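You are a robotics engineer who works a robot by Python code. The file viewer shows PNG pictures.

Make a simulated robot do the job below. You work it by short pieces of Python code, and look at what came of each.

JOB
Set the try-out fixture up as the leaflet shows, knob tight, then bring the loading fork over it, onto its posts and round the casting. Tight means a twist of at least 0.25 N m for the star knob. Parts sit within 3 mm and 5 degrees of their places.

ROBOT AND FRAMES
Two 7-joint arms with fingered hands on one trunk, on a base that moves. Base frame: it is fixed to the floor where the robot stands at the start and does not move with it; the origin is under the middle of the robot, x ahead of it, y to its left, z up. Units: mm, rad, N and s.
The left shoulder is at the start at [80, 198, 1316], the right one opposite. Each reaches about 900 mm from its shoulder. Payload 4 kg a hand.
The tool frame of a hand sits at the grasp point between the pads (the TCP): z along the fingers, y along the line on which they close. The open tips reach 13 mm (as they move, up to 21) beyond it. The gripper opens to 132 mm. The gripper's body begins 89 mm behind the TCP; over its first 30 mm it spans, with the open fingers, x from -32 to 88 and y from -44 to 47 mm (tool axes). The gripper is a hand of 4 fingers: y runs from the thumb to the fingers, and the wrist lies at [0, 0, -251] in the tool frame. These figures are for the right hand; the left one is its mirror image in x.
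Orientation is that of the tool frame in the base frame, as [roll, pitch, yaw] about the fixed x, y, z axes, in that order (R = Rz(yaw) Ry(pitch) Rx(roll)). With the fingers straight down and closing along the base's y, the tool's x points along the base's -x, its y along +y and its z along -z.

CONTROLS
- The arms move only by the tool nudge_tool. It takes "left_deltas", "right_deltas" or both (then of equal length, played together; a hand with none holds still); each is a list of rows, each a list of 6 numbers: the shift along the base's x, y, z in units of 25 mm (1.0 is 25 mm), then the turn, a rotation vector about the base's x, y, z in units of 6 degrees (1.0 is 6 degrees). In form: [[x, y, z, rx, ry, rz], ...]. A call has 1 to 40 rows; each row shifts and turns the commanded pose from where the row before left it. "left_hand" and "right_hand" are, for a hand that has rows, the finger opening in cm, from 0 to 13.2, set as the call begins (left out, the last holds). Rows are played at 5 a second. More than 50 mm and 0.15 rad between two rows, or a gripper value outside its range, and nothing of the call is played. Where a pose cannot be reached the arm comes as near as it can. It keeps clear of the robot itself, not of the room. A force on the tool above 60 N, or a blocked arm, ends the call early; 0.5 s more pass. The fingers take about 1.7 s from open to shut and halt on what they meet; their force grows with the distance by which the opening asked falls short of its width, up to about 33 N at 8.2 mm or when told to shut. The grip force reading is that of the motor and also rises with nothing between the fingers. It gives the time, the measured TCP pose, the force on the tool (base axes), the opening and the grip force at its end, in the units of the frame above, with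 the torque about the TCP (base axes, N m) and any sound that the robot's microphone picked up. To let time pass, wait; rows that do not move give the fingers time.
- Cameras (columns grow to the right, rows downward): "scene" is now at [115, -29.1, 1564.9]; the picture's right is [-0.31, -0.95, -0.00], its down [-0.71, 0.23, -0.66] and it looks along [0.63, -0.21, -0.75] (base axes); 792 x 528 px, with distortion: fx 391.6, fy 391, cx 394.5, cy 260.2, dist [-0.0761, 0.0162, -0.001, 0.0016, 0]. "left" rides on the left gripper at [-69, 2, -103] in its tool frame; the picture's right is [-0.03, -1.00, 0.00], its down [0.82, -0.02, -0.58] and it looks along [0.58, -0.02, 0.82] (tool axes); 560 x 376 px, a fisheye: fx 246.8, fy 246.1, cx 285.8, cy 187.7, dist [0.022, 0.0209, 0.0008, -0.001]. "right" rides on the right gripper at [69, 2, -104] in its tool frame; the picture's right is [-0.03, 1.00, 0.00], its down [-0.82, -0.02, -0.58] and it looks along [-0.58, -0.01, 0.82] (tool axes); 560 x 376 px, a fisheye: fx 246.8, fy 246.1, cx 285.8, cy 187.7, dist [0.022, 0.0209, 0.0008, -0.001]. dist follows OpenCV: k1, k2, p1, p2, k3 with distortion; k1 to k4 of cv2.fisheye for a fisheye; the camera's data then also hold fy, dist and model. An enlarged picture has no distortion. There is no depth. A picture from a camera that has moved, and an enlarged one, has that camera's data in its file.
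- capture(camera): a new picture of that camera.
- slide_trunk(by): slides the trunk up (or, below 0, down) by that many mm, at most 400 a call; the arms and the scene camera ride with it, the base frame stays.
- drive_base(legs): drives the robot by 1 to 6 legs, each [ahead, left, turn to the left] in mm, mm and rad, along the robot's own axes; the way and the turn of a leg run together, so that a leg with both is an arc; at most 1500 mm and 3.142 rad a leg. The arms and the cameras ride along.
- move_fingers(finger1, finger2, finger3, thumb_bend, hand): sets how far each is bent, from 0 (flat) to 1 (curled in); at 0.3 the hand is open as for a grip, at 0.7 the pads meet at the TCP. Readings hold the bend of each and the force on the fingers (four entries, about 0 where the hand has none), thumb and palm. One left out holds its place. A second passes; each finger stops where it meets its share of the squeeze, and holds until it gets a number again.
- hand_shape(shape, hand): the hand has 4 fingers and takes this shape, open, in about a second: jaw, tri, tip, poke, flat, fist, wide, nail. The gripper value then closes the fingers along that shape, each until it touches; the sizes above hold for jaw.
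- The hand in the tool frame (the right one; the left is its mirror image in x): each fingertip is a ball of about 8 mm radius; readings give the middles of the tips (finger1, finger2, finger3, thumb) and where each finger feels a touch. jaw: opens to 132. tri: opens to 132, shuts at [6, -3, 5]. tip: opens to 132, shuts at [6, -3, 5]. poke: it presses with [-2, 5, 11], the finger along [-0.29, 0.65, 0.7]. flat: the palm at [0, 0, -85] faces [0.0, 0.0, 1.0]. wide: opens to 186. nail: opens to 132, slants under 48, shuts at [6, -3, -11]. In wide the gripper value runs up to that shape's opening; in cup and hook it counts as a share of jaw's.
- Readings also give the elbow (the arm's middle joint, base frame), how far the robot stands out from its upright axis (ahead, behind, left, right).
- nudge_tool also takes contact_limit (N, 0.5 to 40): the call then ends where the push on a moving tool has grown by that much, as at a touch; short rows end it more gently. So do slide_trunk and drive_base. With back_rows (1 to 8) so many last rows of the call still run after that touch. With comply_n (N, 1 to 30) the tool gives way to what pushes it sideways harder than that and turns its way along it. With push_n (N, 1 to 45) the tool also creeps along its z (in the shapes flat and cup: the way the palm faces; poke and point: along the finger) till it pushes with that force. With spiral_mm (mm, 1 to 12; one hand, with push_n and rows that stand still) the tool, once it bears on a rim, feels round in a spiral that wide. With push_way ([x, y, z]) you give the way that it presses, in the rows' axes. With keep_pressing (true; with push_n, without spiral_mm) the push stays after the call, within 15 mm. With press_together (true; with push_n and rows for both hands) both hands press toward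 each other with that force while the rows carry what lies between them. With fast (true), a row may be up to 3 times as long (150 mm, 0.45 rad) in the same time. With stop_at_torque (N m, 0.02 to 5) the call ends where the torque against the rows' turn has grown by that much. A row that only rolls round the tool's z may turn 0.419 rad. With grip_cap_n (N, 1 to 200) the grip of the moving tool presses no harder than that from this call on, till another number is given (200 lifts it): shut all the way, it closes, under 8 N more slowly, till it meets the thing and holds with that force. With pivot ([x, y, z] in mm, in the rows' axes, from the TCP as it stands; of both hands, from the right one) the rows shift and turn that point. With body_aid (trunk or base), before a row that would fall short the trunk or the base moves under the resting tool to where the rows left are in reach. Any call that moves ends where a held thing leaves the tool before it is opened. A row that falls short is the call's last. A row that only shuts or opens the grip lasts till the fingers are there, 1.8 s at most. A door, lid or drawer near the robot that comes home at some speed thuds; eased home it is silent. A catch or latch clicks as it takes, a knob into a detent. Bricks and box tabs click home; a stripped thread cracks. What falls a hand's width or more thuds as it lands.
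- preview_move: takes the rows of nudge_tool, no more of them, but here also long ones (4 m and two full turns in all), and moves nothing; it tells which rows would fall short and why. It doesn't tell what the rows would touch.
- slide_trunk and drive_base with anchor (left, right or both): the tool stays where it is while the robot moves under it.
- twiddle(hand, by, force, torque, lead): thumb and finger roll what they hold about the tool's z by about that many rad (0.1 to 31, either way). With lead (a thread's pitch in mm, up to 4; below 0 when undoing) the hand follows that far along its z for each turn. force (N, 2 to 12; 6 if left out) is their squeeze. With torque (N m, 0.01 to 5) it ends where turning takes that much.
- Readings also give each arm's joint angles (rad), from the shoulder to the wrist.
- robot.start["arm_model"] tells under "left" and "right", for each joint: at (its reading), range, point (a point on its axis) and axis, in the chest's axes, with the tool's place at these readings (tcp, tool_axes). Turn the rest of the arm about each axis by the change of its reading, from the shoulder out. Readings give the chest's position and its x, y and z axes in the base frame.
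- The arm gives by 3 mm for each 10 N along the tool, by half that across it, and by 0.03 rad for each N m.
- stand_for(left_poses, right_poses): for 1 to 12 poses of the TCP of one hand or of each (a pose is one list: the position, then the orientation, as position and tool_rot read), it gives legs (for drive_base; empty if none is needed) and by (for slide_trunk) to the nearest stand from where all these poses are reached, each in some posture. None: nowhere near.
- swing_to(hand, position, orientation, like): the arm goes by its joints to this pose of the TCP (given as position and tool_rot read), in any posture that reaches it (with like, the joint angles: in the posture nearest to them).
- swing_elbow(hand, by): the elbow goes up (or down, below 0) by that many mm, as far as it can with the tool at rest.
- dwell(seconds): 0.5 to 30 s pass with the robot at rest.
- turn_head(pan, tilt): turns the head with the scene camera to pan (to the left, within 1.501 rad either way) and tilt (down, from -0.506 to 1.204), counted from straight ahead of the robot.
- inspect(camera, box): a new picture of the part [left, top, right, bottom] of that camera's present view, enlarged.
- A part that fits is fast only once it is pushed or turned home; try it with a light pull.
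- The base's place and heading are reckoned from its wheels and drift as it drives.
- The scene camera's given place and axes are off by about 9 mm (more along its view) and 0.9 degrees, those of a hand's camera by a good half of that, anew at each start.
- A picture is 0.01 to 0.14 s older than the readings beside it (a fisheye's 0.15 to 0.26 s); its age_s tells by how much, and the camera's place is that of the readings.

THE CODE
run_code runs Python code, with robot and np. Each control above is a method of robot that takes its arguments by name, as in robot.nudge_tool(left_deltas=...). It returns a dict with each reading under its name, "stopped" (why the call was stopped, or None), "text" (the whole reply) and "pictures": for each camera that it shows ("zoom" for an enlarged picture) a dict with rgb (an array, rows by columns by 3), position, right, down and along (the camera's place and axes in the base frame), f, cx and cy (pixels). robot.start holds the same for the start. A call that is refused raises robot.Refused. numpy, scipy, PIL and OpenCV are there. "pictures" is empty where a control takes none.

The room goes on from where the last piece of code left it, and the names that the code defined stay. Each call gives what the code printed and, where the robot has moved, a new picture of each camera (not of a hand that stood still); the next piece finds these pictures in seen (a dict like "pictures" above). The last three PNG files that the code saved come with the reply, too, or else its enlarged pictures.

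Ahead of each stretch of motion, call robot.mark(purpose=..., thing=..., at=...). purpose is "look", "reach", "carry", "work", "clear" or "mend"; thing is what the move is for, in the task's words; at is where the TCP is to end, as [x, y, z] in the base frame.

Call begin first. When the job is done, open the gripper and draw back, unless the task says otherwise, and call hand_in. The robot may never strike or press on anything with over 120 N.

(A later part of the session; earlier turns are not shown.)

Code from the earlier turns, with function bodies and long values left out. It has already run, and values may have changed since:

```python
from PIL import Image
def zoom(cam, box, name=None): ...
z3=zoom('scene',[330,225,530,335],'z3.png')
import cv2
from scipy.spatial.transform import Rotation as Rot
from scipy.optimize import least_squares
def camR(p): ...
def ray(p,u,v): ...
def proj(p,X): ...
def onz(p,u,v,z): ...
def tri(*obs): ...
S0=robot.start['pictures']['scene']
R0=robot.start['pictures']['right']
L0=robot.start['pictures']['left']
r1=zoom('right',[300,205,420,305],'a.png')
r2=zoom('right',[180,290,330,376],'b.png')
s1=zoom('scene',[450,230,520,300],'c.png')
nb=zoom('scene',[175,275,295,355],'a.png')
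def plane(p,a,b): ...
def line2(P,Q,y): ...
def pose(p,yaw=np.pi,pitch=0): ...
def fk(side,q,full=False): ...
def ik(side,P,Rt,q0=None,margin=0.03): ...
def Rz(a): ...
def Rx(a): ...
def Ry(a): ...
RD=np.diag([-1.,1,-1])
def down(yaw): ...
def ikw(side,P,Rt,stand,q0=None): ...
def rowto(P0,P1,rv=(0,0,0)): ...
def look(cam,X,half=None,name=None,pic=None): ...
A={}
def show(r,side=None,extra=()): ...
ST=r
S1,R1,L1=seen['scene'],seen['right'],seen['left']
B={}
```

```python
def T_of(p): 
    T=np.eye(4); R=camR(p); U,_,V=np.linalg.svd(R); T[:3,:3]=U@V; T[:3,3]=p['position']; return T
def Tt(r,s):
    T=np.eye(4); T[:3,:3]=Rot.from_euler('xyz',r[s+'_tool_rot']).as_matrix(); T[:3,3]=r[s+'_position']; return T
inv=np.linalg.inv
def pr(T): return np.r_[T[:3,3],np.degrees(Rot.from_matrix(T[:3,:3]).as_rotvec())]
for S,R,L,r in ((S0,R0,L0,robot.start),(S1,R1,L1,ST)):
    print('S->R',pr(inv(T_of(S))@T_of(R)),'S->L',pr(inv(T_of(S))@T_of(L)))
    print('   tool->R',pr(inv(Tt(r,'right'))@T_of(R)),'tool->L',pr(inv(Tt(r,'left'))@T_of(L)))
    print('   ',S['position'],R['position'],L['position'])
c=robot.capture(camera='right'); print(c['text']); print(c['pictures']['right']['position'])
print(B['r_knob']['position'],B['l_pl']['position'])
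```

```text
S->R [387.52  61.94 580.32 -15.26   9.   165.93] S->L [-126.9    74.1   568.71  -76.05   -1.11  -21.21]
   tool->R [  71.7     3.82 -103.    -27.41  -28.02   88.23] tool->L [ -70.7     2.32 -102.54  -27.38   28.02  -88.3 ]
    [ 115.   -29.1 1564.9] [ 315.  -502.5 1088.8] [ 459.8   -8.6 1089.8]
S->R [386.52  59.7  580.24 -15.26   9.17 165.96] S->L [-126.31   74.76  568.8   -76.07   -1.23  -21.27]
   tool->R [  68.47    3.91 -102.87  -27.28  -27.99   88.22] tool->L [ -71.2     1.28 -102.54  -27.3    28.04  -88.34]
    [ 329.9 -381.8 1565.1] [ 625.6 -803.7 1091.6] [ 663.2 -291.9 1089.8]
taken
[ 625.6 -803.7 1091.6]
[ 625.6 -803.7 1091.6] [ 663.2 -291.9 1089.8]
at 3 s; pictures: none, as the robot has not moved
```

```python
from scipy.sparse import lil_matrix
OBS=[]   # (pic, cam, shot, stand, name,u,v,sigma_px)
def add(p,cam,shot,stand,d,s=1.5):
    for k,(u,v) in d.items(): OBS.append((p,cam,shot,stand,k,u,v,s*(4 if k.startswith('spot') and s<2 and False else 1)))
add(s1,'scene','S0',0,{'pNR':(578,449),'tNR':(565,486),'pFR':(374,63),'pinR':(387,375),'pinL':(275,396),'stud':(312,275),'tspot1':(504,239),'tspot2':(387,43)})
add(r1,'right','R0',0,{'pNR':(98,133),'tNR':(91,93),'pFR':(33,422),'pinR':(265,243),'pinL':(375,248),'stud':(317,354),'tspot2':(184,522),'rsL':(63,533)})
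add(r2,'right','R0',0,{'postL':(435,431),'postR':(322,429),'rsL':(492,182),'rsR':(90,167),'kNL':(481,183),'kFL':(472,227),'kFR':(109,215)},2)
add(z3,'scene','S0',0,{'pNL':(93,417),'pFL':(49,189),'phole1':(138,250),'phole2':(285,224),'plTL':(191,357),'plTR':(363,325),'plBL':(196,380),'plBR':(370,347)},1)
add(A['rack'],'scene','S0',0,{'postL':(219,180),'postR':(347,162),'rsL':(93,412),'knob':(729,231),'tspot3':(600,405),'kNL':(130,428),'kFL':(103,343),'kFR':(562,274),'kNR':(616,356),'tkNL':(138,461),'tkNR':(604,387)})
add(A['forkR'],'scene','S0',0,{'bRFL':(241,233),'bRFR':(277,227),'bRNL':(267,271),'bRNR':(303,266),'dRFL':(297,216),'dRFR':(351,208),'dRNL':(344,280),'dRNR':(400,273),'knob':(587,367),'tspot5':(340,105)})
add(A['forkL'],'scene','S0',0,{'bLFL':(408,253),'bLFR':(447,248),'bLNL':(429,293),'bLNR':(468,288),'dLFL':(308,255),'dLFR':(367,247),'dLNL':(342,325),'dLNR':(403,316)})
add(nb,'scene','S0',0,{'na':(176,427),'nb':(236,229),'nc':(336,90),'nhL':(356,115),'nhS':(392,173),'nsL1':(248,270),'nsL2':(288,268)})
add(B['plateR'],'scene','S1',1,{'pFR':(571,63),'stud':(356,355),'pinL':(296,471),'pinR':(416,469),'tspot1':(646,279),'tspot2':(616,23)})
add(B['l_pins'],'left','L1',1,{'stud':(337,351),'pinL':(139,390),'pinR':(299,444)})
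add(B['l_pl'],'left','L1',1,{'phole1':(229,103),'phole2':(505,222),'pNL':(135,404),'plTL':(284,388),'plBL':(284,426),'plTR':(519,467),'plBR':(513,501)},1)
add(B['l_pr'],'left','L1',1,{'pFR':(263,299),'tspot2':(328,230),'tspot1':(109,519)},2)
add(B['nest'],'scene','S1',1,{'nhL':(449,135),'nhR':(539,149),'nhS':(447,210),'nc':(446,102),'ne':(583,123),'nb':(286,246),'na':(121,469),'nf':(533,287),'ng':(387,516),'nsL1':(272,298),'nsL2':(306,303),'nsL3':(218,424),'nsL4':(183,420),'nsR1':(444,327),'nsR2':(479,333),'nsR3':(397,457),'nsR4':(362,450),'tne':(623,155),'tnf':(575,317)})
add(B['rack'],'scene','S1',1,{'postL':(172,148),'postR':(333,146),'rsL':(53,346),'rsR':(688,337),'tspot3':(660,431),'kFL':(81,266),'kFR':(652,257),'kNR':(683,375),'kNL':(85,387),'tkNL':(86,418),'tkNR':(670,408)})
add(B['r_rack'],'right','R1',1,{'rsR':(104,166),'tspot3':(225,47),'kNR':(204,124),'kFR':(116,290),'tkNR':(186,72)})
add(B['r_knob'],'right','R1',1,{'knob':(215,299)})
add(B['fork'],'scene','S1',1,{'bRFL':(510,268),'bRFR':(545,268),'bRNL':(518,311),'bRNR':(554,311),'bLFL':(234,268),'bLFR':(269,268),'bLNL':(237,310),'bLNR':(272,310),'dRFL':(568,258),'dRFR':(620,258),'dRNL':(586,329),'dRNR':(640,330),'dLFL':(152,256),'dLFR':(206,256),'dLNL':(154,330),'dLNR':(207,329),'tspot4':(466,260),'knob':(779,455),'tspot5':(659,142)},1)
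add(B['r_fork'],'right','R1',1,{'bRNR':(194,208),'bRNL':(240,216),'bRFR':(167,253),'bRFL':(212,261),'dRNR':(86,161),'dRNL':(163,175),'dRFR':(48,244),'dRFL':(119,255),'tspot4':(267,298),'bLNR':(553,272),'bLFR':(511,312)})
def se3(v):
    T=np.eye(4); T[:3,:3]=Rot.from_rotvec(v[3:]).as_matrix(); T[:3,3]=v[:3]; return T
PLANES={'table':lambda n:n[0]=='t','plate':lambda n:n[0]=='p' and n[1] in 'NFhl','nest0':lambda n:n[0]=='n','rack':lambda n:n[0]=='k' and n!='knob','box':lambda n:n[0]=='b','red':lambda n:n[0]=='d','pins':lambda n:n[:3]=='pin'}
Z0={'table':826,'plate':846,'nest0':856,'rack':850,'box':860,'red':860,'pins':871}
CAL={c:np.zeros(6) for c in ('scene','left','right')}; STD={}; PT={}; SH={}; ZP=dict(Z0); REF=1
EXTRA=[]
def BA(verbose=True,shot_s=(0.5,0.001)):
    global ZP
    names=sorted({o[4] for o in OBS}); shots=sorted({o[2] for o in OBS}); stands=sorted({o[3] for o in OBS}-{REF})
    cams=['scene','left','right']; pls=list(PLANES)
    for n in names:
        if n not in PT:
            oo=[(o[0],o[5],o[6]) for o in OBS if o[4]==n]; pl=[k for k in pls if PLANES[k](n)]
            PT[n]=onz(*oo[-1],ZP.get(pl[0],Z0[pl[0]])) if pl else tri(*oo)[0]
    x0=np.concatenate([CAL[c] for c in cams]+[STD.get(s,np.zeros(6)) for s in stands]+[SH.get(s,np.zeros(6)) for s in shots]+[PT[n] for n in names]+[[ZP.get(k,Z0[k]) for k in pls]])
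    i1=18; i2=i1+6*len(stands); i3=i2+6*len(shots); i4=i3+3*len(names)
    sinfo={o[2]:(T_of(o[0]),o[1],o[3]) for o in OBS}
    si=np.array([shots.index(o[2]) for o in OBS]); ni=np.array([names.index(o[4]) for o in OBS])
    dirs=np.array([T_of(o[0])[:3,:3].T@ray(o[0],o[5],o[6])[1] for o in OBS]); dirs/=np.linalg.norm(dirs,axis=1)[:,None]
    wt=np.array([o[0]['f']/o[7]/max(d[2],0.5) if 'model' not in o[0] else o[0]['f']/o[7] for o,d in zip(OBS,dirs)])
    plidx=[(j,pls.index(k)) for j,n in enumerate(names) for k in pls if PLANES[k](n)]
    pj=np.array([a for a,b in plidx]); pk=np.array([b for a,b in plidx])
    C0=np.eye(4); C0[:3,3]=[650,-380,850]
    def f(x,res=False):
        P=x[i3:i4].reshape(-1,3); Ts=[]
        M={c:se3(x[6*i:6*i+6]) for i,c in enumerate(cams)}
        W={s:C0@se3(x[i1+6*i:i1+6*i+6])@inv(C0) for i,s in enumerate(stands)}; W[REF]=np.eye(4)
        for i,s in enumerate(shots):
            T,c,st=sinfo[s]; Ts.append(W[st]@T@M[c]@se3(x[i2+6*i:i2+6*i+6]))
        Ts=np.array(Ts)[si]
        v=np.einsum('nji,nj->ni',Ts[:,:3,:3],P[ni]-Ts[:,:3,3]); d=np.linalg.norm(v,axis=1)
        e=v/d[:,None]-dirs
        if res: return np.linalg.norm(e,axis=1)*d, np.linalg.norm(e,axis=1)*wt
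        out=[(e*wt[:,None]).ravel()]
        out.append(x[:6]/np.r_[5,5,7,[0.009]*3]); out+= [x[6*i:6*i+6]/np.r_[3,3,4,[0.005]*3] for i in (1,2)]
        out+=[x[i1+6*i:i1+6*i+6]/np.r_[15,15,0.5,0.001,0.001,0.02] for i in range(len(stands))]
        out.append((x[i2:i3].reshape(-1,6)/np.r_[[shot_s[0]]*3,[shot_s[1]]*3]).ravel())
        out.append((P[pj,2]-x[i4:][pk])/0.3)
        for g in EXTRA: out.append(np.atleast_1d(g({n:P[j] for j,n in enumerate(names)},dict(zip(pls,x[i4:])),M)))
        return np.concatenate(out)
    s=least_squares(f,x0,loss='soft_l1',f_scale=2,x_scale='jac',max_nfev=30)
    x=s.x
    for i,c in enumerate(cams): CAL[c]=x[6*i:6*i+6]
    for i,c in enumerate(stands): STD[c]=x[i1+6*i:i1+6*i+6]
    for i,c in enumerate(shots): SH[c]=x[i2+6*i:i2+6*i+6]
    for i,c in enumerate(names): PT[c]=x[i3+3*i:i3+3*i+3]
    ZP=dict(zip(pls,x[i4:]))
    mm,sg=f(x,True); cov=np.linalg.pinv(s.jac.T@s.jac); sd=np.sqrt(np.diag(cov))
    if verbose:
        for i,c in enumerate(cams): print(c,CAL[c][:3],np.degrees(CAL[c][3:]),'sd',sd[6*i:6*i+3],np.degrees(sd[6*i+3:6*i+6]))
        for c in stands: print('stand',c,STD[c][:3],np.degrees(STD[c][3:]))
        print({k:round(v,1) for k,v in ZP.items()},'sd',sd[i4:],'rms mm',np.sqrt(np.mean(mm**2)).round(2),'cost',s.cost)
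        print('outliers',[(o[2],o[4],round(m,1)) for o,m,g in zip(OBS,mm,sg) if g>2.5])
    return {n:sd[i3+3*i:i3+3*i+3] for i,n in enumerate(names)}
def fix(p,cam=None,shot=None):
    cam=cam or p['cam']; T=T_of(p)@se3(CAL[cam])
    if shot: T=T@se3(SH[shot])
    q=dict(p); q.update(position=T[:3,3],right=T[:3,0],down=T[:3,1],along=T[:3,2]); return q
sd=BA()
for n in PT: print(n,PT[n],sd[n])
```

```text
scene [ 1.75 -0.65 -2.61] [ 0.08  0.07 -0.18] sd [3.39 2.89 5.54] [0.14 0.21 0.2 ]
left [-7.14 -4.42  6.75] [ 0.52 -0.03 -0.75] sd [3.82 3.7  3.05] [0.33 0.19 0.25]
right [-0.21  0.24 21.1 ] [ 0.23  0.12 -0.49] sd [2.78 2.51 4.32] [0.19 0.2  0.22]
stand 0 [-7.27 -1.57  0.26] [-0.02  0.    0.32]
{'table': np.float64(829.8), 'plate': np.float64(847.7), 'nest0': np.float64(856.2), 'rack': np.float64(852.8), 'box': np.float64(858.5), 'red': np.float64(856.1), 'pins': np.float64(867.7)} sd [4.63 4.5  4.83 4.54 4.63 4.63 4.42] rms mm 8.07 cost 658.0964212525173
outliers [('R0', 'tspot2', np.float64(95.5)), ('S0', 'kNL', np.float64(4.8)), ('S0', 'kNR', np.float64(2.0)), ('S1', 'tspot4', np.float64(8.0)), ('R1', 'tspot4', np.float64(25.7))]
bLFL [1024.08 -518.13  858.57] [4.96 3.43 4.63]
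bLFR [1021.76 -539.83  858.57] [4.93 3.36 4.64]
bLNL [ 988.04 -514.64  858.56] [4.69 3.35 4.63]
bLNR [ 985.73 -535.96  858.5 ] [4.67 3.28 4.63]
bRFL [1006.1  -690.6   858.55] [4.94 3.19 4.63]
bRFR [1003.99 -712.1   858.59] [4.95 3.21 4.63]
bRNL [ 969.85 -686.74  858.44] [4.68 3.11 4.63]
bRNR [ 967.6  -707.98  858.51] [4.68 3.12 4.63]
dLFL [1042.19 -468.4   856.11] [5.08 3.64 4.64]
dLFR [1039.1  -502.01  856.07] [5.07 3.53 4.64]
dLNL [ 979.08 -462.46  856.1 ] [4.61 3.51 4.63]
dLNR [ 976.49 -494.87  856.13] [4.6  3.38 4.64]
dRFL [1014.06 -731.07  856.01] [5.04 3.27 4.64]
dRFR [1011.12 -763.9   856.03] [5.08 3.33 4.64]
dRNL [ 952.45 -724.57  856.  ] [4.59 3.11 4.63]
dRNR [ 948.75 -757.23  855.98] [4.61 3.18 4.63]
kFL [ 865.18 -465.94  852.78] [3.89 3.25 4.55]
kFR [ 844.31 -707.54  853.  ] [3.88 2.86 4.55]
kNL [ 804.69 -459.05  852.56] [3.57 3.21 4.56]
kNR [ 784.01 -701.89  852.72] [3.57 2.75 4.54]
knob [ 848.38 -807.24  854.15] [4.07 3.14 4.63]
na [610.75 223.6  856.14] [4.33 7.67 4.84]
nb [685.31 204.6  856.15] [4.31 7.59 4.84]
nc [737.39 170.16 856.2 ] [4.31 7.36 4.84]
ne [723.1  116.24 856.16] [4.15 6.94 4.84]
nf [660.44 111.07 856.16] [4.04 6.82 4.84]
ng [586.22 129.55 856.16] [4.08 6.9  4.84]
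nhL [723.46 163.64 856.2 ] [4.26 7.29 4.84]
nhR [714.09 128.64 856.16] [4.16 7.03 4.84]
nhS [693.23 152.46 856.21] [4.18 7.17 4.83]
nsL1 [666.26 200.77 856.18] [4.28 7.53 4.84]
nsL2 [663.03 187.88 856.19] [4.24 7.43 4.84]
nsL3 [622.88 198.76 856.16] [4.27 7.5  4.84]
nsL4 [625.51 211.14 856.16] [4.31 7.61 4.84]
nsR1 [649.01 136.47 856.16] [4.1  7.02 4.84]
nsR2 [645.55 123.53 856.16] [4.06 6.91 4.84]
nsR3 [605.3  134.21 856.16] [4.08 6.96 4.84]
nsR4 [608.89 146.81 856.16] [4.12 7.06 4.84]
pFL [ 743.3  -110.07  847.71] [3.75 5.22 4.51]
pFR [ 711.59 -473.35  847.89] [3.14 2.97 4.51]
pNL [572.3  -95.36 847.82] [3.46 5.18 4.5 ]
pNR [ 540.59 -458.97  847.67] [2.99 2.93 4.5 ]
phole1 [ 679.56 -150.05  847.7 ] [3.36 4.86 4.51]
phole2 [ 671.59 -241.63  847.68] [3.2  4.17 4.51]
pinL [ 574.52 -368.28  867.69] [3.   3.33 4.41]
pinR [ 571.35 -404.41  867.67] [2.98 3.15 4.42]
plBL [ 578.55 -156.66  847.74] [3.32 4.72 4.51]
plBR [ 569.81 -258.9   847.68] [3.17 4.01 4.51]
plTL [ 594.57 -158.35  847.72] [3.3  4.71 4.51]
plTR [ 586.14 -259.77  847.64] [3.15 4.   4.51]
postL [ 833.71 -493.95  963.76] [3.74 3.06 4.17]
postR [ 828.07 -554.16  964.19] [3.75 2.89 4.17]
rsL [ 837.39 -451.14  835.98] [3.83 3.26 4.8 ]
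rsR [ 813.01 -717.61  837.64] [3.75 2.83 4.67]
stud [ 598.98 -389.    890.34] [2.96 3.23 4.28]
tNR [ 539.66 -458.76  829.67] [3.02 2.94 4.63]
tkNL [ 804.68 -461.    829.82] [3.58 3.17 4.64]
tkNR [ 783.66 -702.16  829.86] [3.59 2.76 4.64]
tne [722.45 114.78 829.8 ] [4.15 7.15 4.64]
tnf [659.65 110.1  829.8 ] [4.03 7.03 4.64]
tspot1 [ 638.63 -489.04  829.7 ] [3.01 2.85 4.64]
tspot2 [ 735.24 -493.33  830.16] [3.25 2.93 4.64]
tspot3 [ 773.76 -694.49  829.76] [3.54 2.74 4.63]
tspot4 [1044.62 -667.95  830.17] [5.29 6.41 4.64]
tspot5 [1145.88 -840.7   829.81] [6.23 3.98 4.64]
at 3 s; pictures: none, as the robot has not moved
```

```python
OBS[:]=[o for o in OBS if not ((o[2],o[4]) in [('R0','tspot2'),('S0','kNL')] or o[4]=='tspot4')]
PT.pop('tspot4')
sd=BA()
for n in ['stud','pinL','pinR','phole1','phole2','knob','postL','nhS','nhL','nhR','pNR','pFR','pNL','pFL']: print(n,PT[n],sd[n])
def rect(p,z):
    H,W=z['rgb'].shape[:2]; u,v=np.meshgrid(np.arange(W),np.arange(H))
    x=(u-z['cx'])/z['f']; y=(v-z['cy'])/z['f']; r=np.hypot(x,y); t=np.arctan(r); k=p['dist']
    td=t*(1+k[0]*t**2+k[1]*t**4+k[2]*t**6+k[3]*t**8)
    return cv2.remap(p['rgb'],(p['cx']+p['f']*td*x/r).astype('f4'),(p['cy']+p['fy']*td*y/r).astype('f4'),cv2.INTER_CUBIC)
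for p,z in ((R1,B['r_rack']),(R1,B['r_knob']),(R1,B['r_fork']),(L1,B['l_pins']),(R0,r2)):
    a=cv2.cvtColor(rect(p,z),cv2.COLOR_RGB2GRAY).astype('f4'); b=cv2.GaussianBlur(cv2.cvtColor(z['rgb'],cv2.COLOR_RGB2GRAY).astype('f4'),(0,0),3)
    print(cv2.phaseCorrelate(a,b,cv2.createHanningWindow((560,560),cv2.CV_32F)),z['f'])
```

```text
scene [ 5.26 -5.82  0.18] [-0.03  0.74  0.22] sd [3.02 2.81 4.68] [0.14 0.19 0.16]
left [-2.04  3.17 -0.21] [-0.11  0.11 -0.04] sd [2.7  3.04 2.58] [0.25 0.18 0.19]
right [ 0.21 -0.42  8.42] [ 0.11 -0.16  0.09] sd [2.75 2.38 3.34] [0.18 0.19 0.18]
stand 0 [ 2.06 -5.    0.21] [-0.    0.    0.22]
{'table': np.float64(845.4), 'plate': np.float64(864.0), 'nest0': np.float64(871.8), 'rack': np.float64(868.6), 'box': np.float64(873.3), 'red': np.float64(870.3), 'pins': np.float64(883.6)} sd [3.66 3.56 4.03 3.6  3.67 3.68 3.48] rms mm 0.41 cost 28.02081820403994
outliers [('S0', 'kNR', np.float64(2.2))]
stud [ 596.23 -396.93  905.4 ] [2.59 2.46 3.38]
pinL [ 572.34 -376.36  883.59] [2.62 2.53 3.47]
pinR [ 568.76 -411.85  883.62] [2.6  2.42 3.48]
phole1 [ 677.17 -164.52  864.01] [2.9  3.59 3.57]
phole2 [ 668.61 -253.23  864.03] [2.78 3.07 3.57]
knob [ 835.03 -810.13  869.75] [3.43 3.05 3.7 ]
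postL [ 824.6  -502.7   977.23] [3.27 2.39 3.35]
nhS [694.78 130.91 871.83] [3.61 5.46 4.04]
nhL [724.4  141.39 871.82] [3.7  5.55 4.04]
nhR [714.88 107.17 871.81] [3.63 5.35 4.05]
pNR [ 538.06 -464.73  863.98] [2.63 2.33 3.56]
pFR [ 705.35 -481.06  864.13] [2.74 2.32 3.56]
pNL [ 573.5  -109.94  864.04] [2.92 3.91 3.56]
pFL [ 740.01 -126.05  864.03] [3.26 3.86 3.57]
((0.0743630141434437, 4.083378287693165), 0.24486859418727733) 1080.9
((0.04153892223155253, 2.9530624686955207), 0.12054582648439172) 1391.8
((0.3830749129235187, 0.2674142065004048), 0.2556046188613515) 882.1
((2.705663272589618, 1.0542218191163215), 0.2458789335724748) 1201.8
((1.8788370239948335, 1.99910955633203), 0.4092994678167649) 716.4
at 3 s; pictures: none, as the robot has not moved
```

```python
nrm=np.linalg.norm
EXTRA[:]=[lambda P,Z,M:np.array([nrm(P['pNL']-P['pNR'])-360,nrm(P['pFL']-P['pFR'])-360,nrm(P['pNL']-P['pFL'])-170,nrm(P['pNR']-P['pFR'])-170,nrm(P['phole1']-P['phole2'])-90])/1.0]
sd=BA()
for n in ['stud','pinL','pinR','phole1','phole2','knob','postL','postR','nhS','nhL','nhR','pNR','pFR','pNL','pFL']: print(n,PT[n],sd[n])
def ang(v): return np.degrees(np.arctan2(v[1],v[0]))
print('plate yaw',ang(PT['pNL']-PT['pNR'])-90,ang(PT['pFL']-PT['pFR'])-90,ang(PT['pFR']-PT['pNR']),ang(PT['pinL']-PT['pinR'])-90)
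ny=np.mean([ang(PT['nb']-PT['na']),ang(PT['nf']-PT['ng']),ang(PT['na']-PT['ng'])-90,ang(PT['nb']-PT['nf'])-90]); print('nest yaw',ny)
nC=(PT['na']+PT['nb']+PT['nf']+PT['ng'])/4; print(nC)
for n in PT:
    if n[0]=='n': print(n,Rz(-ny)@(PT[n]-nC))
py=ang(PT['pNL']-PT['pNR'])-90
for n in ['stud','pinL','pinR','phole1','phole2']: print(n,Rz(-py)@(PT[n]-PT['pNR']))
```

```text
scene [ 4.42 -6.17 -4.56] [0.   0.7  0.23] sd [3.   2.81 3.16] [0.14 0.18 0.16]
left [-4.13  2.13 -0.44] [-0.07  0.1  -0.07] sd [2.52 2.78 2.6 ] [0.24 0.18 0.18]
right [-1.74 -0.83  9.02] [ 0.08 -0.18  0.08] sd [2.44 2.38 3.25] [0.18 0.19 0.18]
stand 0 [-0.42 -2.38  0.22] [0.   0.   0.23]
{'table': np.float64(842.7), 'plate': np.float64(861.4), 'nest0': np.float64(869.5), 'rack': np.float64(866.1), 'box': np.float64(870.8), 'red': np.float64(867.8), 'pins': np.float64(881.2)} sd [2.93 2.88 3.51 2.97 3.06 3.06 2.87] rms mm 0.41 cost 29.147851047894697
outliers [('S0', 'kNR', np.float64(2.3))]
stud [ 596.26 -395.46  903.18] [2.53 2.43 2.85]
pinL [ 572.16 -374.7   881.16] [2.56 2.44 2.87]
pinR [ 568.55 -410.51  881.19] [2.55 2.43 2.87]
phole1 [ 677.92 -160.81  861.43] [2.79 2.56 2.89]
phole2 [ 669.3  -250.4   861.45] [2.68 2.5  2.89]
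knob [ 837.33 -812.27  867.26] [2.91 2.71 3.1 ]
postL [ 826.75 -502.16  975.74] [2.78 2.57 3.08]
postR [ 820.59 -561.63  976.08] [2.8  2.58 3.09]
nhS [695.61 137.38 869.54] [3.52 2.85 3.52]
nhL [725.52 147.97 869.53] [3.57 2.88 3.52]
nhR [715.91 113.42 869.51] [3.5  2.91 3.52]
pNR [ 537.49 -463.84  861.41] [2.55 2.45 2.89]
pFR [ 706.47 -480.31  861.54] [2.56 2.48 2.88]
pNL [ 573.17 -105.73  861.47] [2.87 2.58 2.89]
pFL [ 741.85 -122.05  861.4 ] [2.95 2.61 2.89]
plate yaw -5.690630115234214 -5.640380419012587 -5.567892757372925 -5.749365869665823
nest yaw -15.194601338262416
[639.08 152.63 869.5 ]
na [-37.72  47.78  -0.02]
nb [38.12 47.9  -0.01]
nc [96.31 27.79  0.03]
ne [ 96.07 -27.33   0.02]
nf [ 37.53 -47.59   0.02]
ng [-37.93 -48.1    0.02]
nhL [84.63 18.16  0.03]
nhR [ 84.42 -17.71   0.02]
nhS [58.55  0.1   0.04]
nsL1 [20.88 39.58  0.01]
nsL2 [20.99 26.5   0.02]
nsL3 [-19.98  26.91   0.02]
nsL4 [-20.52  39.36   0.02]
nsR1 [ 20.35 -26.14   0.02]
nsR2 [ 20.23 -39.34   0.02]
nsR3 [-20.85 -38.99   0.02]
nsR4 [-20.52 -26.09   0.02]
stud [51.7  73.87 41.77]
pinL [25.66 92.14 19.74]
pinR [25.62 56.15 19.77]
phole1 [109.7  315.45   0.02]
phole2 [109.99 225.46   0.03]
at 3 s; pictures: none, as the robot has not moved
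```

```python
from scipy.interpolate import CubicSpline, PchipInterpolator
MOUNT={}
for s,pos,ls in (('left',[-69,2,-103],[(L0,robot.start),(L1,ST)]),('right',[69,2,-104],[(R0,robot.start),(R1,ST)])):
    T=np.eye(4); T[:3,:3]=Rot.from_matrix([(inv(Tt(r,s))@T_of(p))[:3,:3] for p,r in ls]).mean().as_matrix(); T[:3,3]=pos; MOUNT[s]=T
def cap(cam):
    p=robot.capture(camera=cam)['pictures'][cam]; p['cam']=cam; return p
def tool(side,p=None):
    p=p or cap(side); return T_of(p)@inv(MOUNT[side])
def yaw_of(R): return ang(R[:,1])-90
def mkR(o):
    o=np.r_[o,0,0][:3] if np.ndim(o) else np.array([o,0,0])
    return Rot.from_rotvec([o[1],o[2],0],degrees=True).as_matrix()@down(o[0])
def plan(side,wps,yaw0=None,step=36,rstep=6.5,T0=None,nmin=2,ease=True):
    """wps: list of (P,(yaw,rx,ry)); smooth rows from the present pose"""
    T0=tool(side) if T0 is None else T0; P0,R0_=T0[:3,3],T0[:3,:3]
    zt_=R0_[:,2]; ax=np.cross([0,0,-1],zt_); tv=ax/max(nrm(ax),1e-9)*np.degrees(np.arcsin(min(1,nrm(ax))))
    y0=yaw_of(Rot.from_rotvec(tv,degrees=True).as_matrix().T@R0_)
    O=[np.r_[o,0,0][:3].astype(float) for _,o in wps]
    ref=O[0][0] if yaw0 is None else yaw0; y0=ref+(y0-ref+180)%360-180
    X=np.array([np.r_[P0,y0,tv[0],tv[1]]]+[np.r_[p,o] for (p,_),o in zip(wps,O)],float)
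    def cost(d): return np.maximum(nrm(d[:,:3],axis=1)/step,nrm(d[:,3:],axis=1)/rstep)
    s=np.r_[0,np.cumsum(np.maximum(cost(np.diff(X,axis=0)),1e-3))]
    D=PchipInterpolator(s,X)(np.linspace(0,s[-1],600)); c=np.r_[0,np.cumsum(cost(np.diff(D,axis=0))+1e-9)]
    n=max(nmin,int(np.ceil(c[-1]+(1.4 if ease else 0))))
    w=np.ones(n)
    if ease and n>=5: w[0]=w[-1]=0.45; w[1]=w[-2]=0.85
    elif ease and n>=3: w[0]=w[-1]=0.6
    tt=np.r_[0,np.cumsum(w)]/w.sum()*c[-1]
    Y=np.array([np.interp(tt,c,D[:,i]) for i in range(6)]).T
    Rs=[R0_]+[mkR(y[3:]) for y in Y[1:]]
    rows=[list(map(float,np.r_[(Y[i+1,:3]-Y[i,:3])/25,Rot.from_matrix(Rs[i+1]@Rs[i].T).as_rotvec(degrees=True)/6])) for i in range(n)]
    return rows
LAST={}
def nudge(side,rows,hand=None,quiet=False,**kw):
    a={side+'_deltas':rows}
    if hand is not None: a[side+'_hand']=hand
    r=robot.nudge_tool(**a,**kw); LAST[side]=r
    if not quiet: rep(side,r)
    return r
def rep(side,r):
    T=tool(side)
    print('t',r.get('clock'),'stopped:',r['stopped'],'| tool',T[:3,3],'yaw %.2f'%yaw_of(T[:3,:3]),'zdir',np.degrees(T[:2,2]),'| read',r[side+'_position'])
    print('   F',r[side+'_contact_force'],'M',r[side+'_ft_torque'],'w',r[side+'_grip_width'],'g',r[side+'_grasp_force'],'ff',r[side+'_finger forces'],'q',r[side+'_joint angles'])
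    known=('left_','right_','clock','trunk travel','robot x','stands out','chest','head pan')
    for l in r['text'].split('\n'):
        if not l.startswith(known) or 'touch' in l or 'mean' in l: print('   >',l)
def prev(side,rows): 
    t=robot.preview_move(**{side+'_deltas':rows})['text']; print(len(rows),'rows:',t.split('\n')[0]); return t.startswith('every')
G=nC+Rz(ny)@[14,0,0]; print(G)
rows=plan('left',[([640,20,985],-8),([G[0],G[1],935],ny)])
if prev('left',rows):
    robot.mark(purpose='reach',thing='nest block',at=[float(G[0]),float(G[1]),866])
    r=nudge('left',rows)
```

```text
[652.6  148.96 869.5 ]
15 rows: left hand would fall short: row 8, 9, 10, 11 (row 8: joint 3, 7 at its end (1 is at the shoulder); short by 11.0 mm and 0.017 rad; another posture of the arm reaches the last pose; with body_aid the robot looks for a place from which the rows are in reach)
at 3 s; pictures: scene
```

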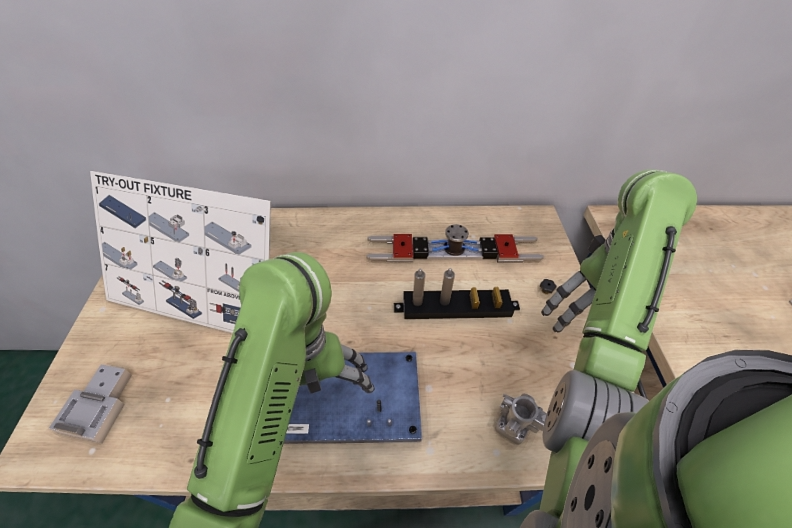

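```python
STAND=(212,-378,11.85,1316)
q=np.array(ST['left_joint angles'])
for z in (935,866): print(*ikw('left',[G[0],G[1],z],down(ny),STAND,q))
for wp in ([([660,-100,965],8),([G[0],G[1],935],ny)],[([665,-20,955],5),([G[0],G[1],930],ny)]):
    rows=plan('left',wp); prev('left',rows)
    T=np.eye(4); T[:3,3]=wp[-1][0]; T[:3,:3]=down(ny)
    rows2=plan('left',[([G[0],G[1],866],ny)],T0=T); prev('left',rows+rows2)
```

```text
[ 0.4   0.14  1.43  0.06  2.48  1.92 -2.97] 42.55315543286842
[ 0.43  0.21  1.24  0.06  2.56  1.78 -2.97] 21.903185789312467
15 rows: left hand would fall short: row 14, 15 (row 14: joint 4, 7 at its end (1 is at the shoulder); short by 32.0 mm and 0.07 rad; another posture of the arm reaches the last pose; with body_aid the robot looks for a place from which the rows are in reach)
19 rows: left hand would fall short: row 14, 15 (row 14: joint 4, 7 at its end (1 is at the shoulder); short by 32.0 mm and 0.07 rad; another posture of the arm reaches the last pose; with body_aid the robot looks for a place from which the rows are in reach)
15 rows: left hand would fall short: row 14, 15 (row 14: joint 4, 7 at its end (1 is at the shoulder); short by 26.0 mm and 0.07 rad; another posture of the arm reaches the last pose; with body_aid the robot looks for a place from which the rows are in reach)
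19 rows: left hand would fall short: row 14, 15 (row 14: joint 4, 7 at its end (1 is at the shoulder); short by 26.0 mm and 0.07 rad; another posture of the arm reaches the last pose; with body_aid the robot looks for a place from which the rows are in reach)
at 3 s; pictures: scene
```

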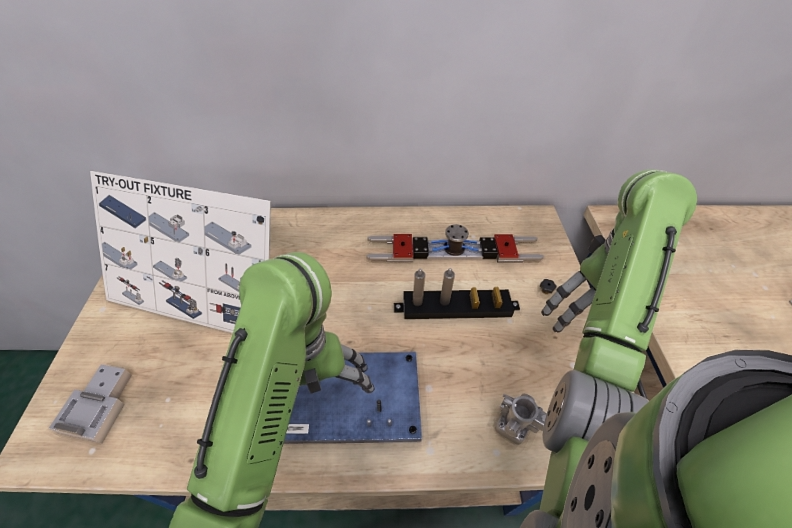

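```python
def Rl(yaw,lean): return Rz(yaw)@Ry(-lean)@RD   # lean>0: fingers point toward the yaw direction (+x)
for cz in (1316,1376,1416):
    for lean in (-10,0,10,15):
        out=[]
        for z in (925,866):
            qq,e=ikw('left',[G[0],G[1],z],Rl(ny,lean),STAND[:3]+(cz,),q); out.append((qq,round(e,1)))
        print(cz,lean,out)
```

```text
1316 -10 [(array([ 0.35,  0.34,  1.18,  0.06,  2.3 ,  2.02, -2.97]), np.float64(44.5)), (array([ 0.37,  0.41,  1.  ,  0.06,  2.37,  1.91, -2.97]), np.float64(20.7))]
1316 0 [(array([ 0.41,  0.15,  1.41,  0.06,  2.49,  1.9 , -2.97]), np.float64(39.4)), (array([ 0.43,  0.21,  1.24,  0.06,  2.56,  1.78, -2.97]), np.float64(21.9))]
1316 10 [(array([ 0.47, -0.01,  1.57,  0.06,  2.68,  1.77, -2.97]), np.float64(38.2)), (array([ 0.48,  0.04,  1.41,  0.06,  2.75,  1.65, -2.97]), np.float64(26.6))]
1316 15 [(array([ 0.5 , -0.07,  1.63,  0.06,  2.78,  1.7 , -2.97]), np.float64(39.7)), (array([ 0.51, -0.03,  1.47,  0.06,  2.83,  1.58, -2.97]), np.float64(31.1))]
1376 -10 [(array([ 0.37,  0.41,  0.99,  0.06,  2.38,  1.91, -2.97]), np.float64(20.3)), (array([ 0.39,  0.49,  0.77,  0.11,  2.45,  1.79, -2.97]), np.float64(0.0))]
1376 0 [(array([ 0.43,  0.21,  1.23,  0.06,  2.56,  1.78, -2.97]), np.float64(21.6)), (array([ 0.45,  0.29,  1.03,  0.06,  2.64,  1.65, -2.97]), np.float64(5.5))]
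1376 10 [(array([ 0.48,  0.04,  1.4 ,  0.06,  2.75,  1.64, -2.97]), np.float64(26.4)), (array([ 0.5 ,  0.12,  1.21,  0.06,  2.82,  1.51, -2.97]), np.float64(16.6))]
1376 15 [(array([ 0.51, -0.03,  1.47,  0.06,  2.83,  1.58, -2.97]), np.float64(31.0)), (array([ 0.5 ,  0.03,  1.19,  0.23,  2.83,  1.54, -2.97]), np.float64(29.3))]
1416 -10 [(array([ 0.39,  0.47,  0.86,  0.06,  2.43,  1.82, -2.97]), np.float64(4.6)), (array([ 0.39,  0.57,  0.41,  0.39,  2.45,  1.79, -2.97]), np.float64(0.0))]
1416 0 [(array([ 0.44,  0.26,  1.1 ,  0.06,  2.61,  1.69, -2.97]), np.float64(10.6)), (array([ 0.46,  0.35,  0.81,  0.18,  2.67,  1.59, -2.97]), np.float64(0.0))]
1416 10 [(array([ 0.49,  0.09,  1.27,  0.06,  2.8 ,  1.56, -2.97]), np.float64(19.6)), (array([ 0.5 ,  0.18,  1.01,  0.14,  2.83,  1.46, -2.97]), np.float64(13.6))]
1416 15 [(array([ 0.5 ,  0.02,  1.31,  0.12,  2.83,  1.54, -2.97]), np.float64(29.3)), (array([ 0.5 ,  0.1 ,  0.87,  0.48,  2.83,  1.54, -2.97]), np.float64(29.3))]
at 3 s; pictures: none, as the robot has not moved
```

```python
gy=ny+180
rows=plan('left',[([620,-70,975],90),([G[0],G[1],935],gy)],yaw0=0,rstep=8)
T=np.eye(4); T[:3,3]=[G[0],G[1],935]; T[:3,:3]=down(gy)
PY=-5.65
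stud=PT['stud'].copy(); Pl=stud+Rz(PY)@[44.5,0,0]
rows2=plan('left',[([G[0],G[1],866],gy)],T0=T)
T2=T.copy(); T2[2,3]=866
rows3=plan('left',[([G[0],G[1],920],gy),([620,-130,945],80),([Pl[0],Pl[1],940],PY)],T0=T2,yaw0=gy,rstep=8)
print(len(rows),len(rows2),len(rows3)); prev('left',[list(np.sum(rows[i:i+2],axis=0)) for i in range(0,len(rows),2)]+[list(np.sum(rows2,axis=0))]+[list(np.sum(rows3[i:i+2],axis=0)) for i in range(0,len(rows3),2)])
if prev('left',rows):
    robot.mark(purpose='reach',thing='nest block',at=[float(G[0]),float(G[1]),866])
    r=nudge('left',rows)
```

```text
21 4 25
25 rows: every row is in reach
21 rows: every row is in reach
t 8.3 stopped: None | tool [651.86 148.6  935.94] yaw -195.34 zdir [0.05 0.07] | read [650.0, 148.7, 935.5]
   F [-0.9, 0.4, 0.1] M [0.03, 0.03, 0.02] w 131.9 g 0.1 ff [0.1, 0.1, 0.0, 0.1, 0.0, 0.0] q [0.468, 0.26, 0.848, 0.81, 2.176, 2.475, -0.337]
   > left joints allow a turn about the tool's z of: [2.967, -3.665]
at 8 s; pictures: scene, left
```

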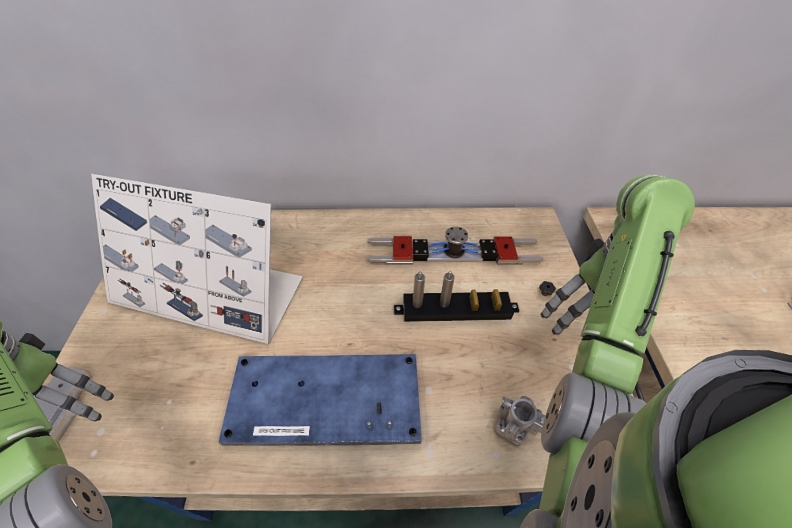

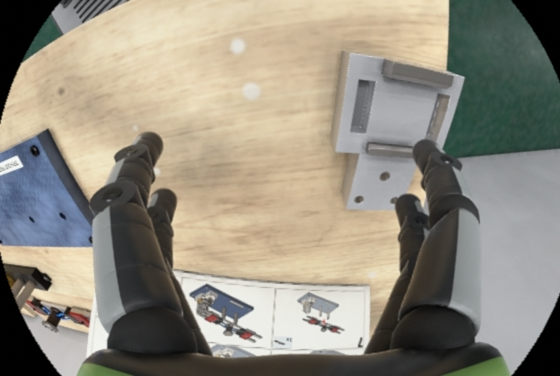

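```python
L2=cap('left'); S2=cap('scene')
print({k:v for k,v in seen['left'].items() if k!='rgb'}); print({k:v for k,v in L2.items() if k!='rgb'})
print({k:v for k,v in S2.items() if k!='rgb'}); print({k:v for k,v in S1.items() if k!='rgb'})
print(r['text'])
def overlay(p,pts,name,scale=2,cam=None,lines=()):
    q=fix(p,cam); im=cv2.resize(p['rgb'],None,fx=scale,fy=scale,interpolation=cv2.INTER_CUBIC)
    def uv(X): 
        u,v=(proj(q,X)+0.5)*scale-0.5; return int(round(u)),int(round(v))
    for X in pts: cv2.drawMarker(im,uv(X),(255,0,0),cv2.MARKER_CROSS,8,1)
    for L in lines:
        for a,b in zip(L[:-1],L[1:]): cv2.line(im,uv(a),uv(b),(0,255,0),1)
    Image.fromarray(im).save(name)
overlay(L2,[PT[n] for n in PT if n[0] in 'np'],'a.png')
overlay(S2,[PT[n] for n in PT],'b.png')
```

```text
{'position': array([ 584.7,  164.8, 1038.9]), 'right': array([0.24, 0.97, 0.  ]), 'down': array([ 0.79, -0.2 ,  0.58]), 'along': array([ 0.56, -0.14, -0.82]), 'f': 246.8, 'cx': 285.8, 'cy': 187.7, 'fy': 246.1, 'dist': array([ 0.02,  0.02,  0.  , -0.  ]), 'model': 'fisheye', 'age_s': 0.191}
{'position': array([ 584.7,  164.8, 1038.9]), 'right': array([0.24, 0.97, 0.  ]), 'down': array([ 0.79, -0.2 ,  0.58]), 'along': array([ 0.56, -0.14, -0.82]), 'f': 246.8, 'cx': 285.8, 'cy': 187.7, 'fy': 246.1, 'dist': array([ 0.02,  0.02,  0.  , -0.  ]), 'model': 'fisheye', 'age_s': 0.191, 'cam': 'left'}
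{'position': array([ 332.8, -382.3, 1572.4]), 'right': array([-0.11, -0.99,  0.  ]), 'down': array([-0.74,  0.08, -0.66]), 'along': array([ 0.66, -0.07, -0.75]), 'f': 391.6, 'cx': 394.5, 'cy': 260.2, 'fy': 391.0, 'dist': array([-0.08,  0.02, -0.  ,  0.  ,  0.  ]), 'model': 'radial', 'age_s': 0.052, 'cam': 'scene'}
{'position': array([ 329.9, -381.8, 1565.1]), 'right': array([-0.11, -0.99,  0.  ]), 'down': array([-0.74,  0.08, -0.66]), 'along': array([ 0.66, -0.07, -0.75]), 'f': 391.6, 'cx': 394.5, 'cy': 260.2, 'fy': 391.0, 'dist': array([-0.08,  0.02, -0.  ,  0.  ,  0.  ]), 'model': 'radial', 'age_s': 0.031}
clock: 8.3
left_position: [650.0, 148.7, 935.5]
left_tool_rot: [-3.14, 0.0, -0.265]
left_contact_force: [-0.9, 0.4, 0.1]
left_ft_torque: [0.03, 0.03, 0.02]
left_grip_width: 131.9
left_grasp_force: 0.1
left_shape: jaw
left_bend: [0.3, 0.3, 0.3, 0.3]
left_finger forces: [0.1, 0.1, 0.0, 0.1, 0.0, 0.0]
left_fingertips: [[-18.8, 73.7, 4.8], [18.3, 73.8, 6.0], [18.0, -74.0, 5.2], [-17.9, -74.2, 5.2]]
left_joint angles: [0.468, 0.26, 0.848, 0.81, 2.176, 2.475, -0.337]
left_elbow: [416.6, -37.4, 1117.0]
right_position: [695.1, -793.5, 985.9]
right_tool_rot: [3.139, -0.001, -2.935]
right_contact_force: [-0.6, -0.1, -0.7]
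right_ft_torque: [0.0, 0.02, 0.02]
right_grip_width: 131.9
right_grasp_force: 0.1
right_shape: jaw
right_bend: [0.3, 0.3, 0.3, 0.3]
right_finger forces: [0.0, 0.0, 0.0, 0.0, 0.0, 0.0]
right_fingertips: [[18.1, 73.9, 5.2], [-18.1, 73.9, 5.2], [-18.0, -74.1, 5.2], [17.8, -73.9, 4.3]]
right_joint angles: [0.792, -0.147, 1.339, 0.864, 1.862, 2.845, -0.503]
right_elbow: [450.9, -635.8, 1131.8]
left joints allow a turn about the tool's z of: [2.967, -3.665]
trunk travel left (down, up): [-725.0, 115.0]
robot x, y, heading: [209.2, -381.7, 0.206]
stands out: [598.0, 275.0, 513.0, 588.0]
chest position: [216.4, -379.2, 1323.1]
chest axes: [[0.9785, 0.2061, -0.0022], [-0.2061, 0.9785, 0.0001], [0.0022, 0.0004, 1.0]]
head pan, tilt: [-0.318, 0.845]
at 8 s; pictures: a.png, b.png
```

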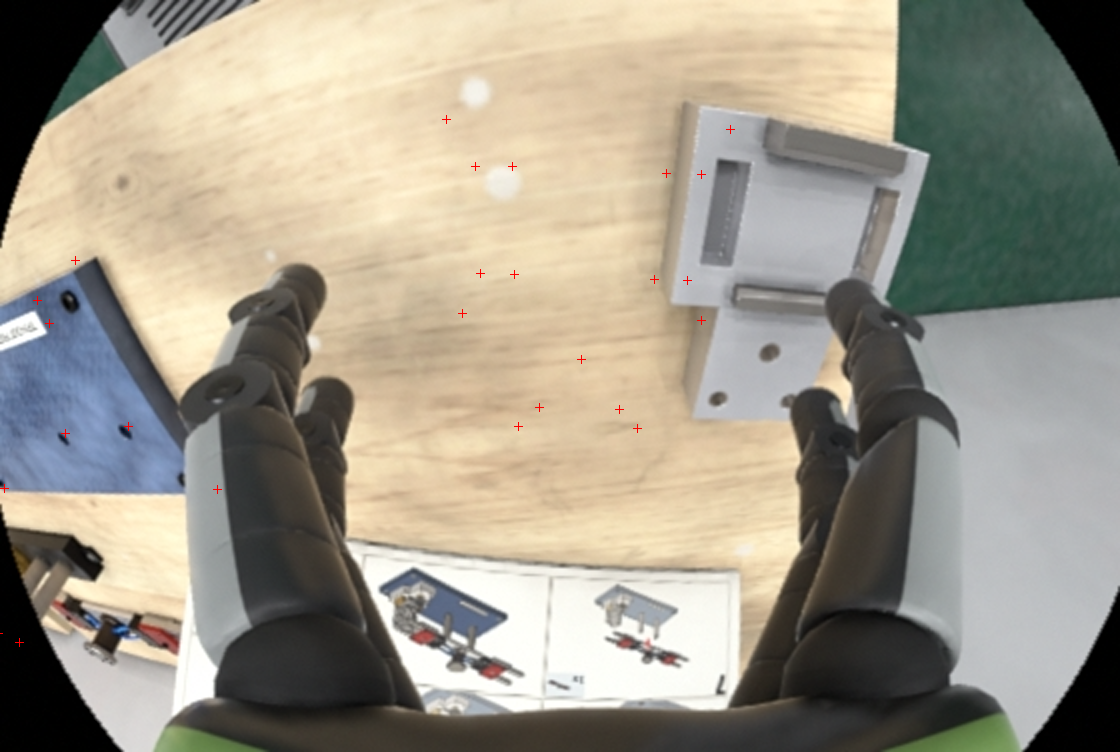

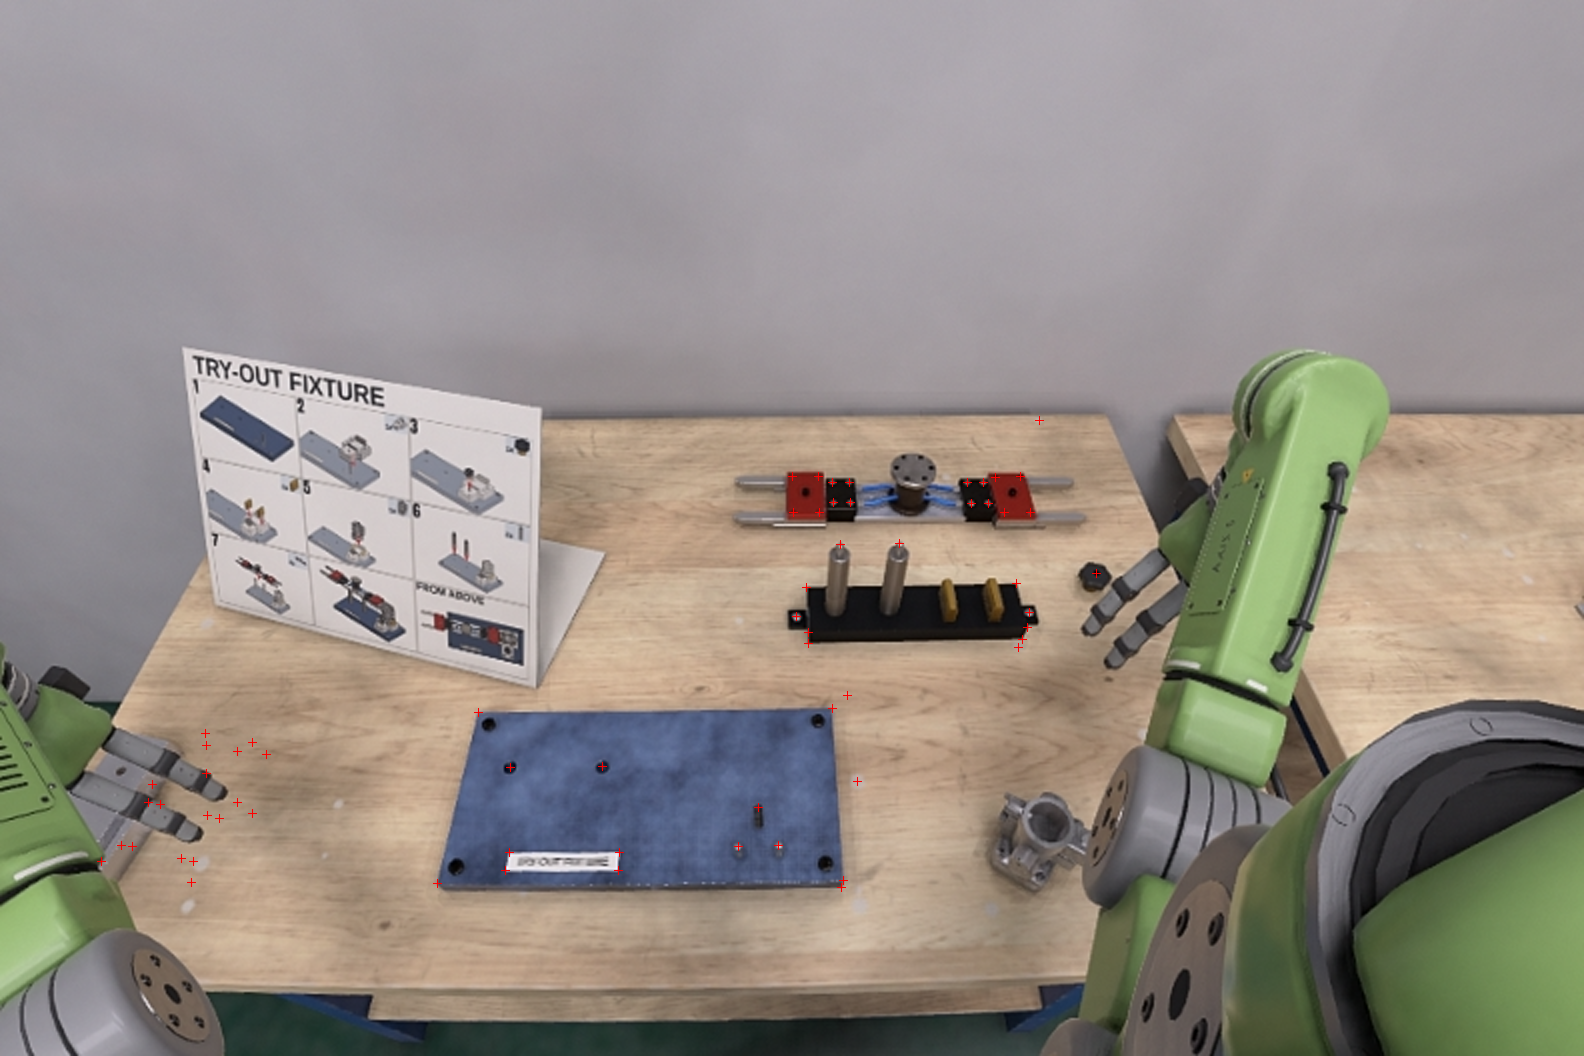

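```python
C={}
C['n']=zoom('left',[320,35,480,220],'a.png'); C['n']['cam']='left'
C['pl']=zoom('left',[0,115,100,255],'b.png'); C['pl']['cam']='left'
C['s']=zoom('scene',[0,350,180,470],'c.png'); C['s']['cam']='scene'
```

```text
at 8 s; pictures: a.png, b.png, c.png
```

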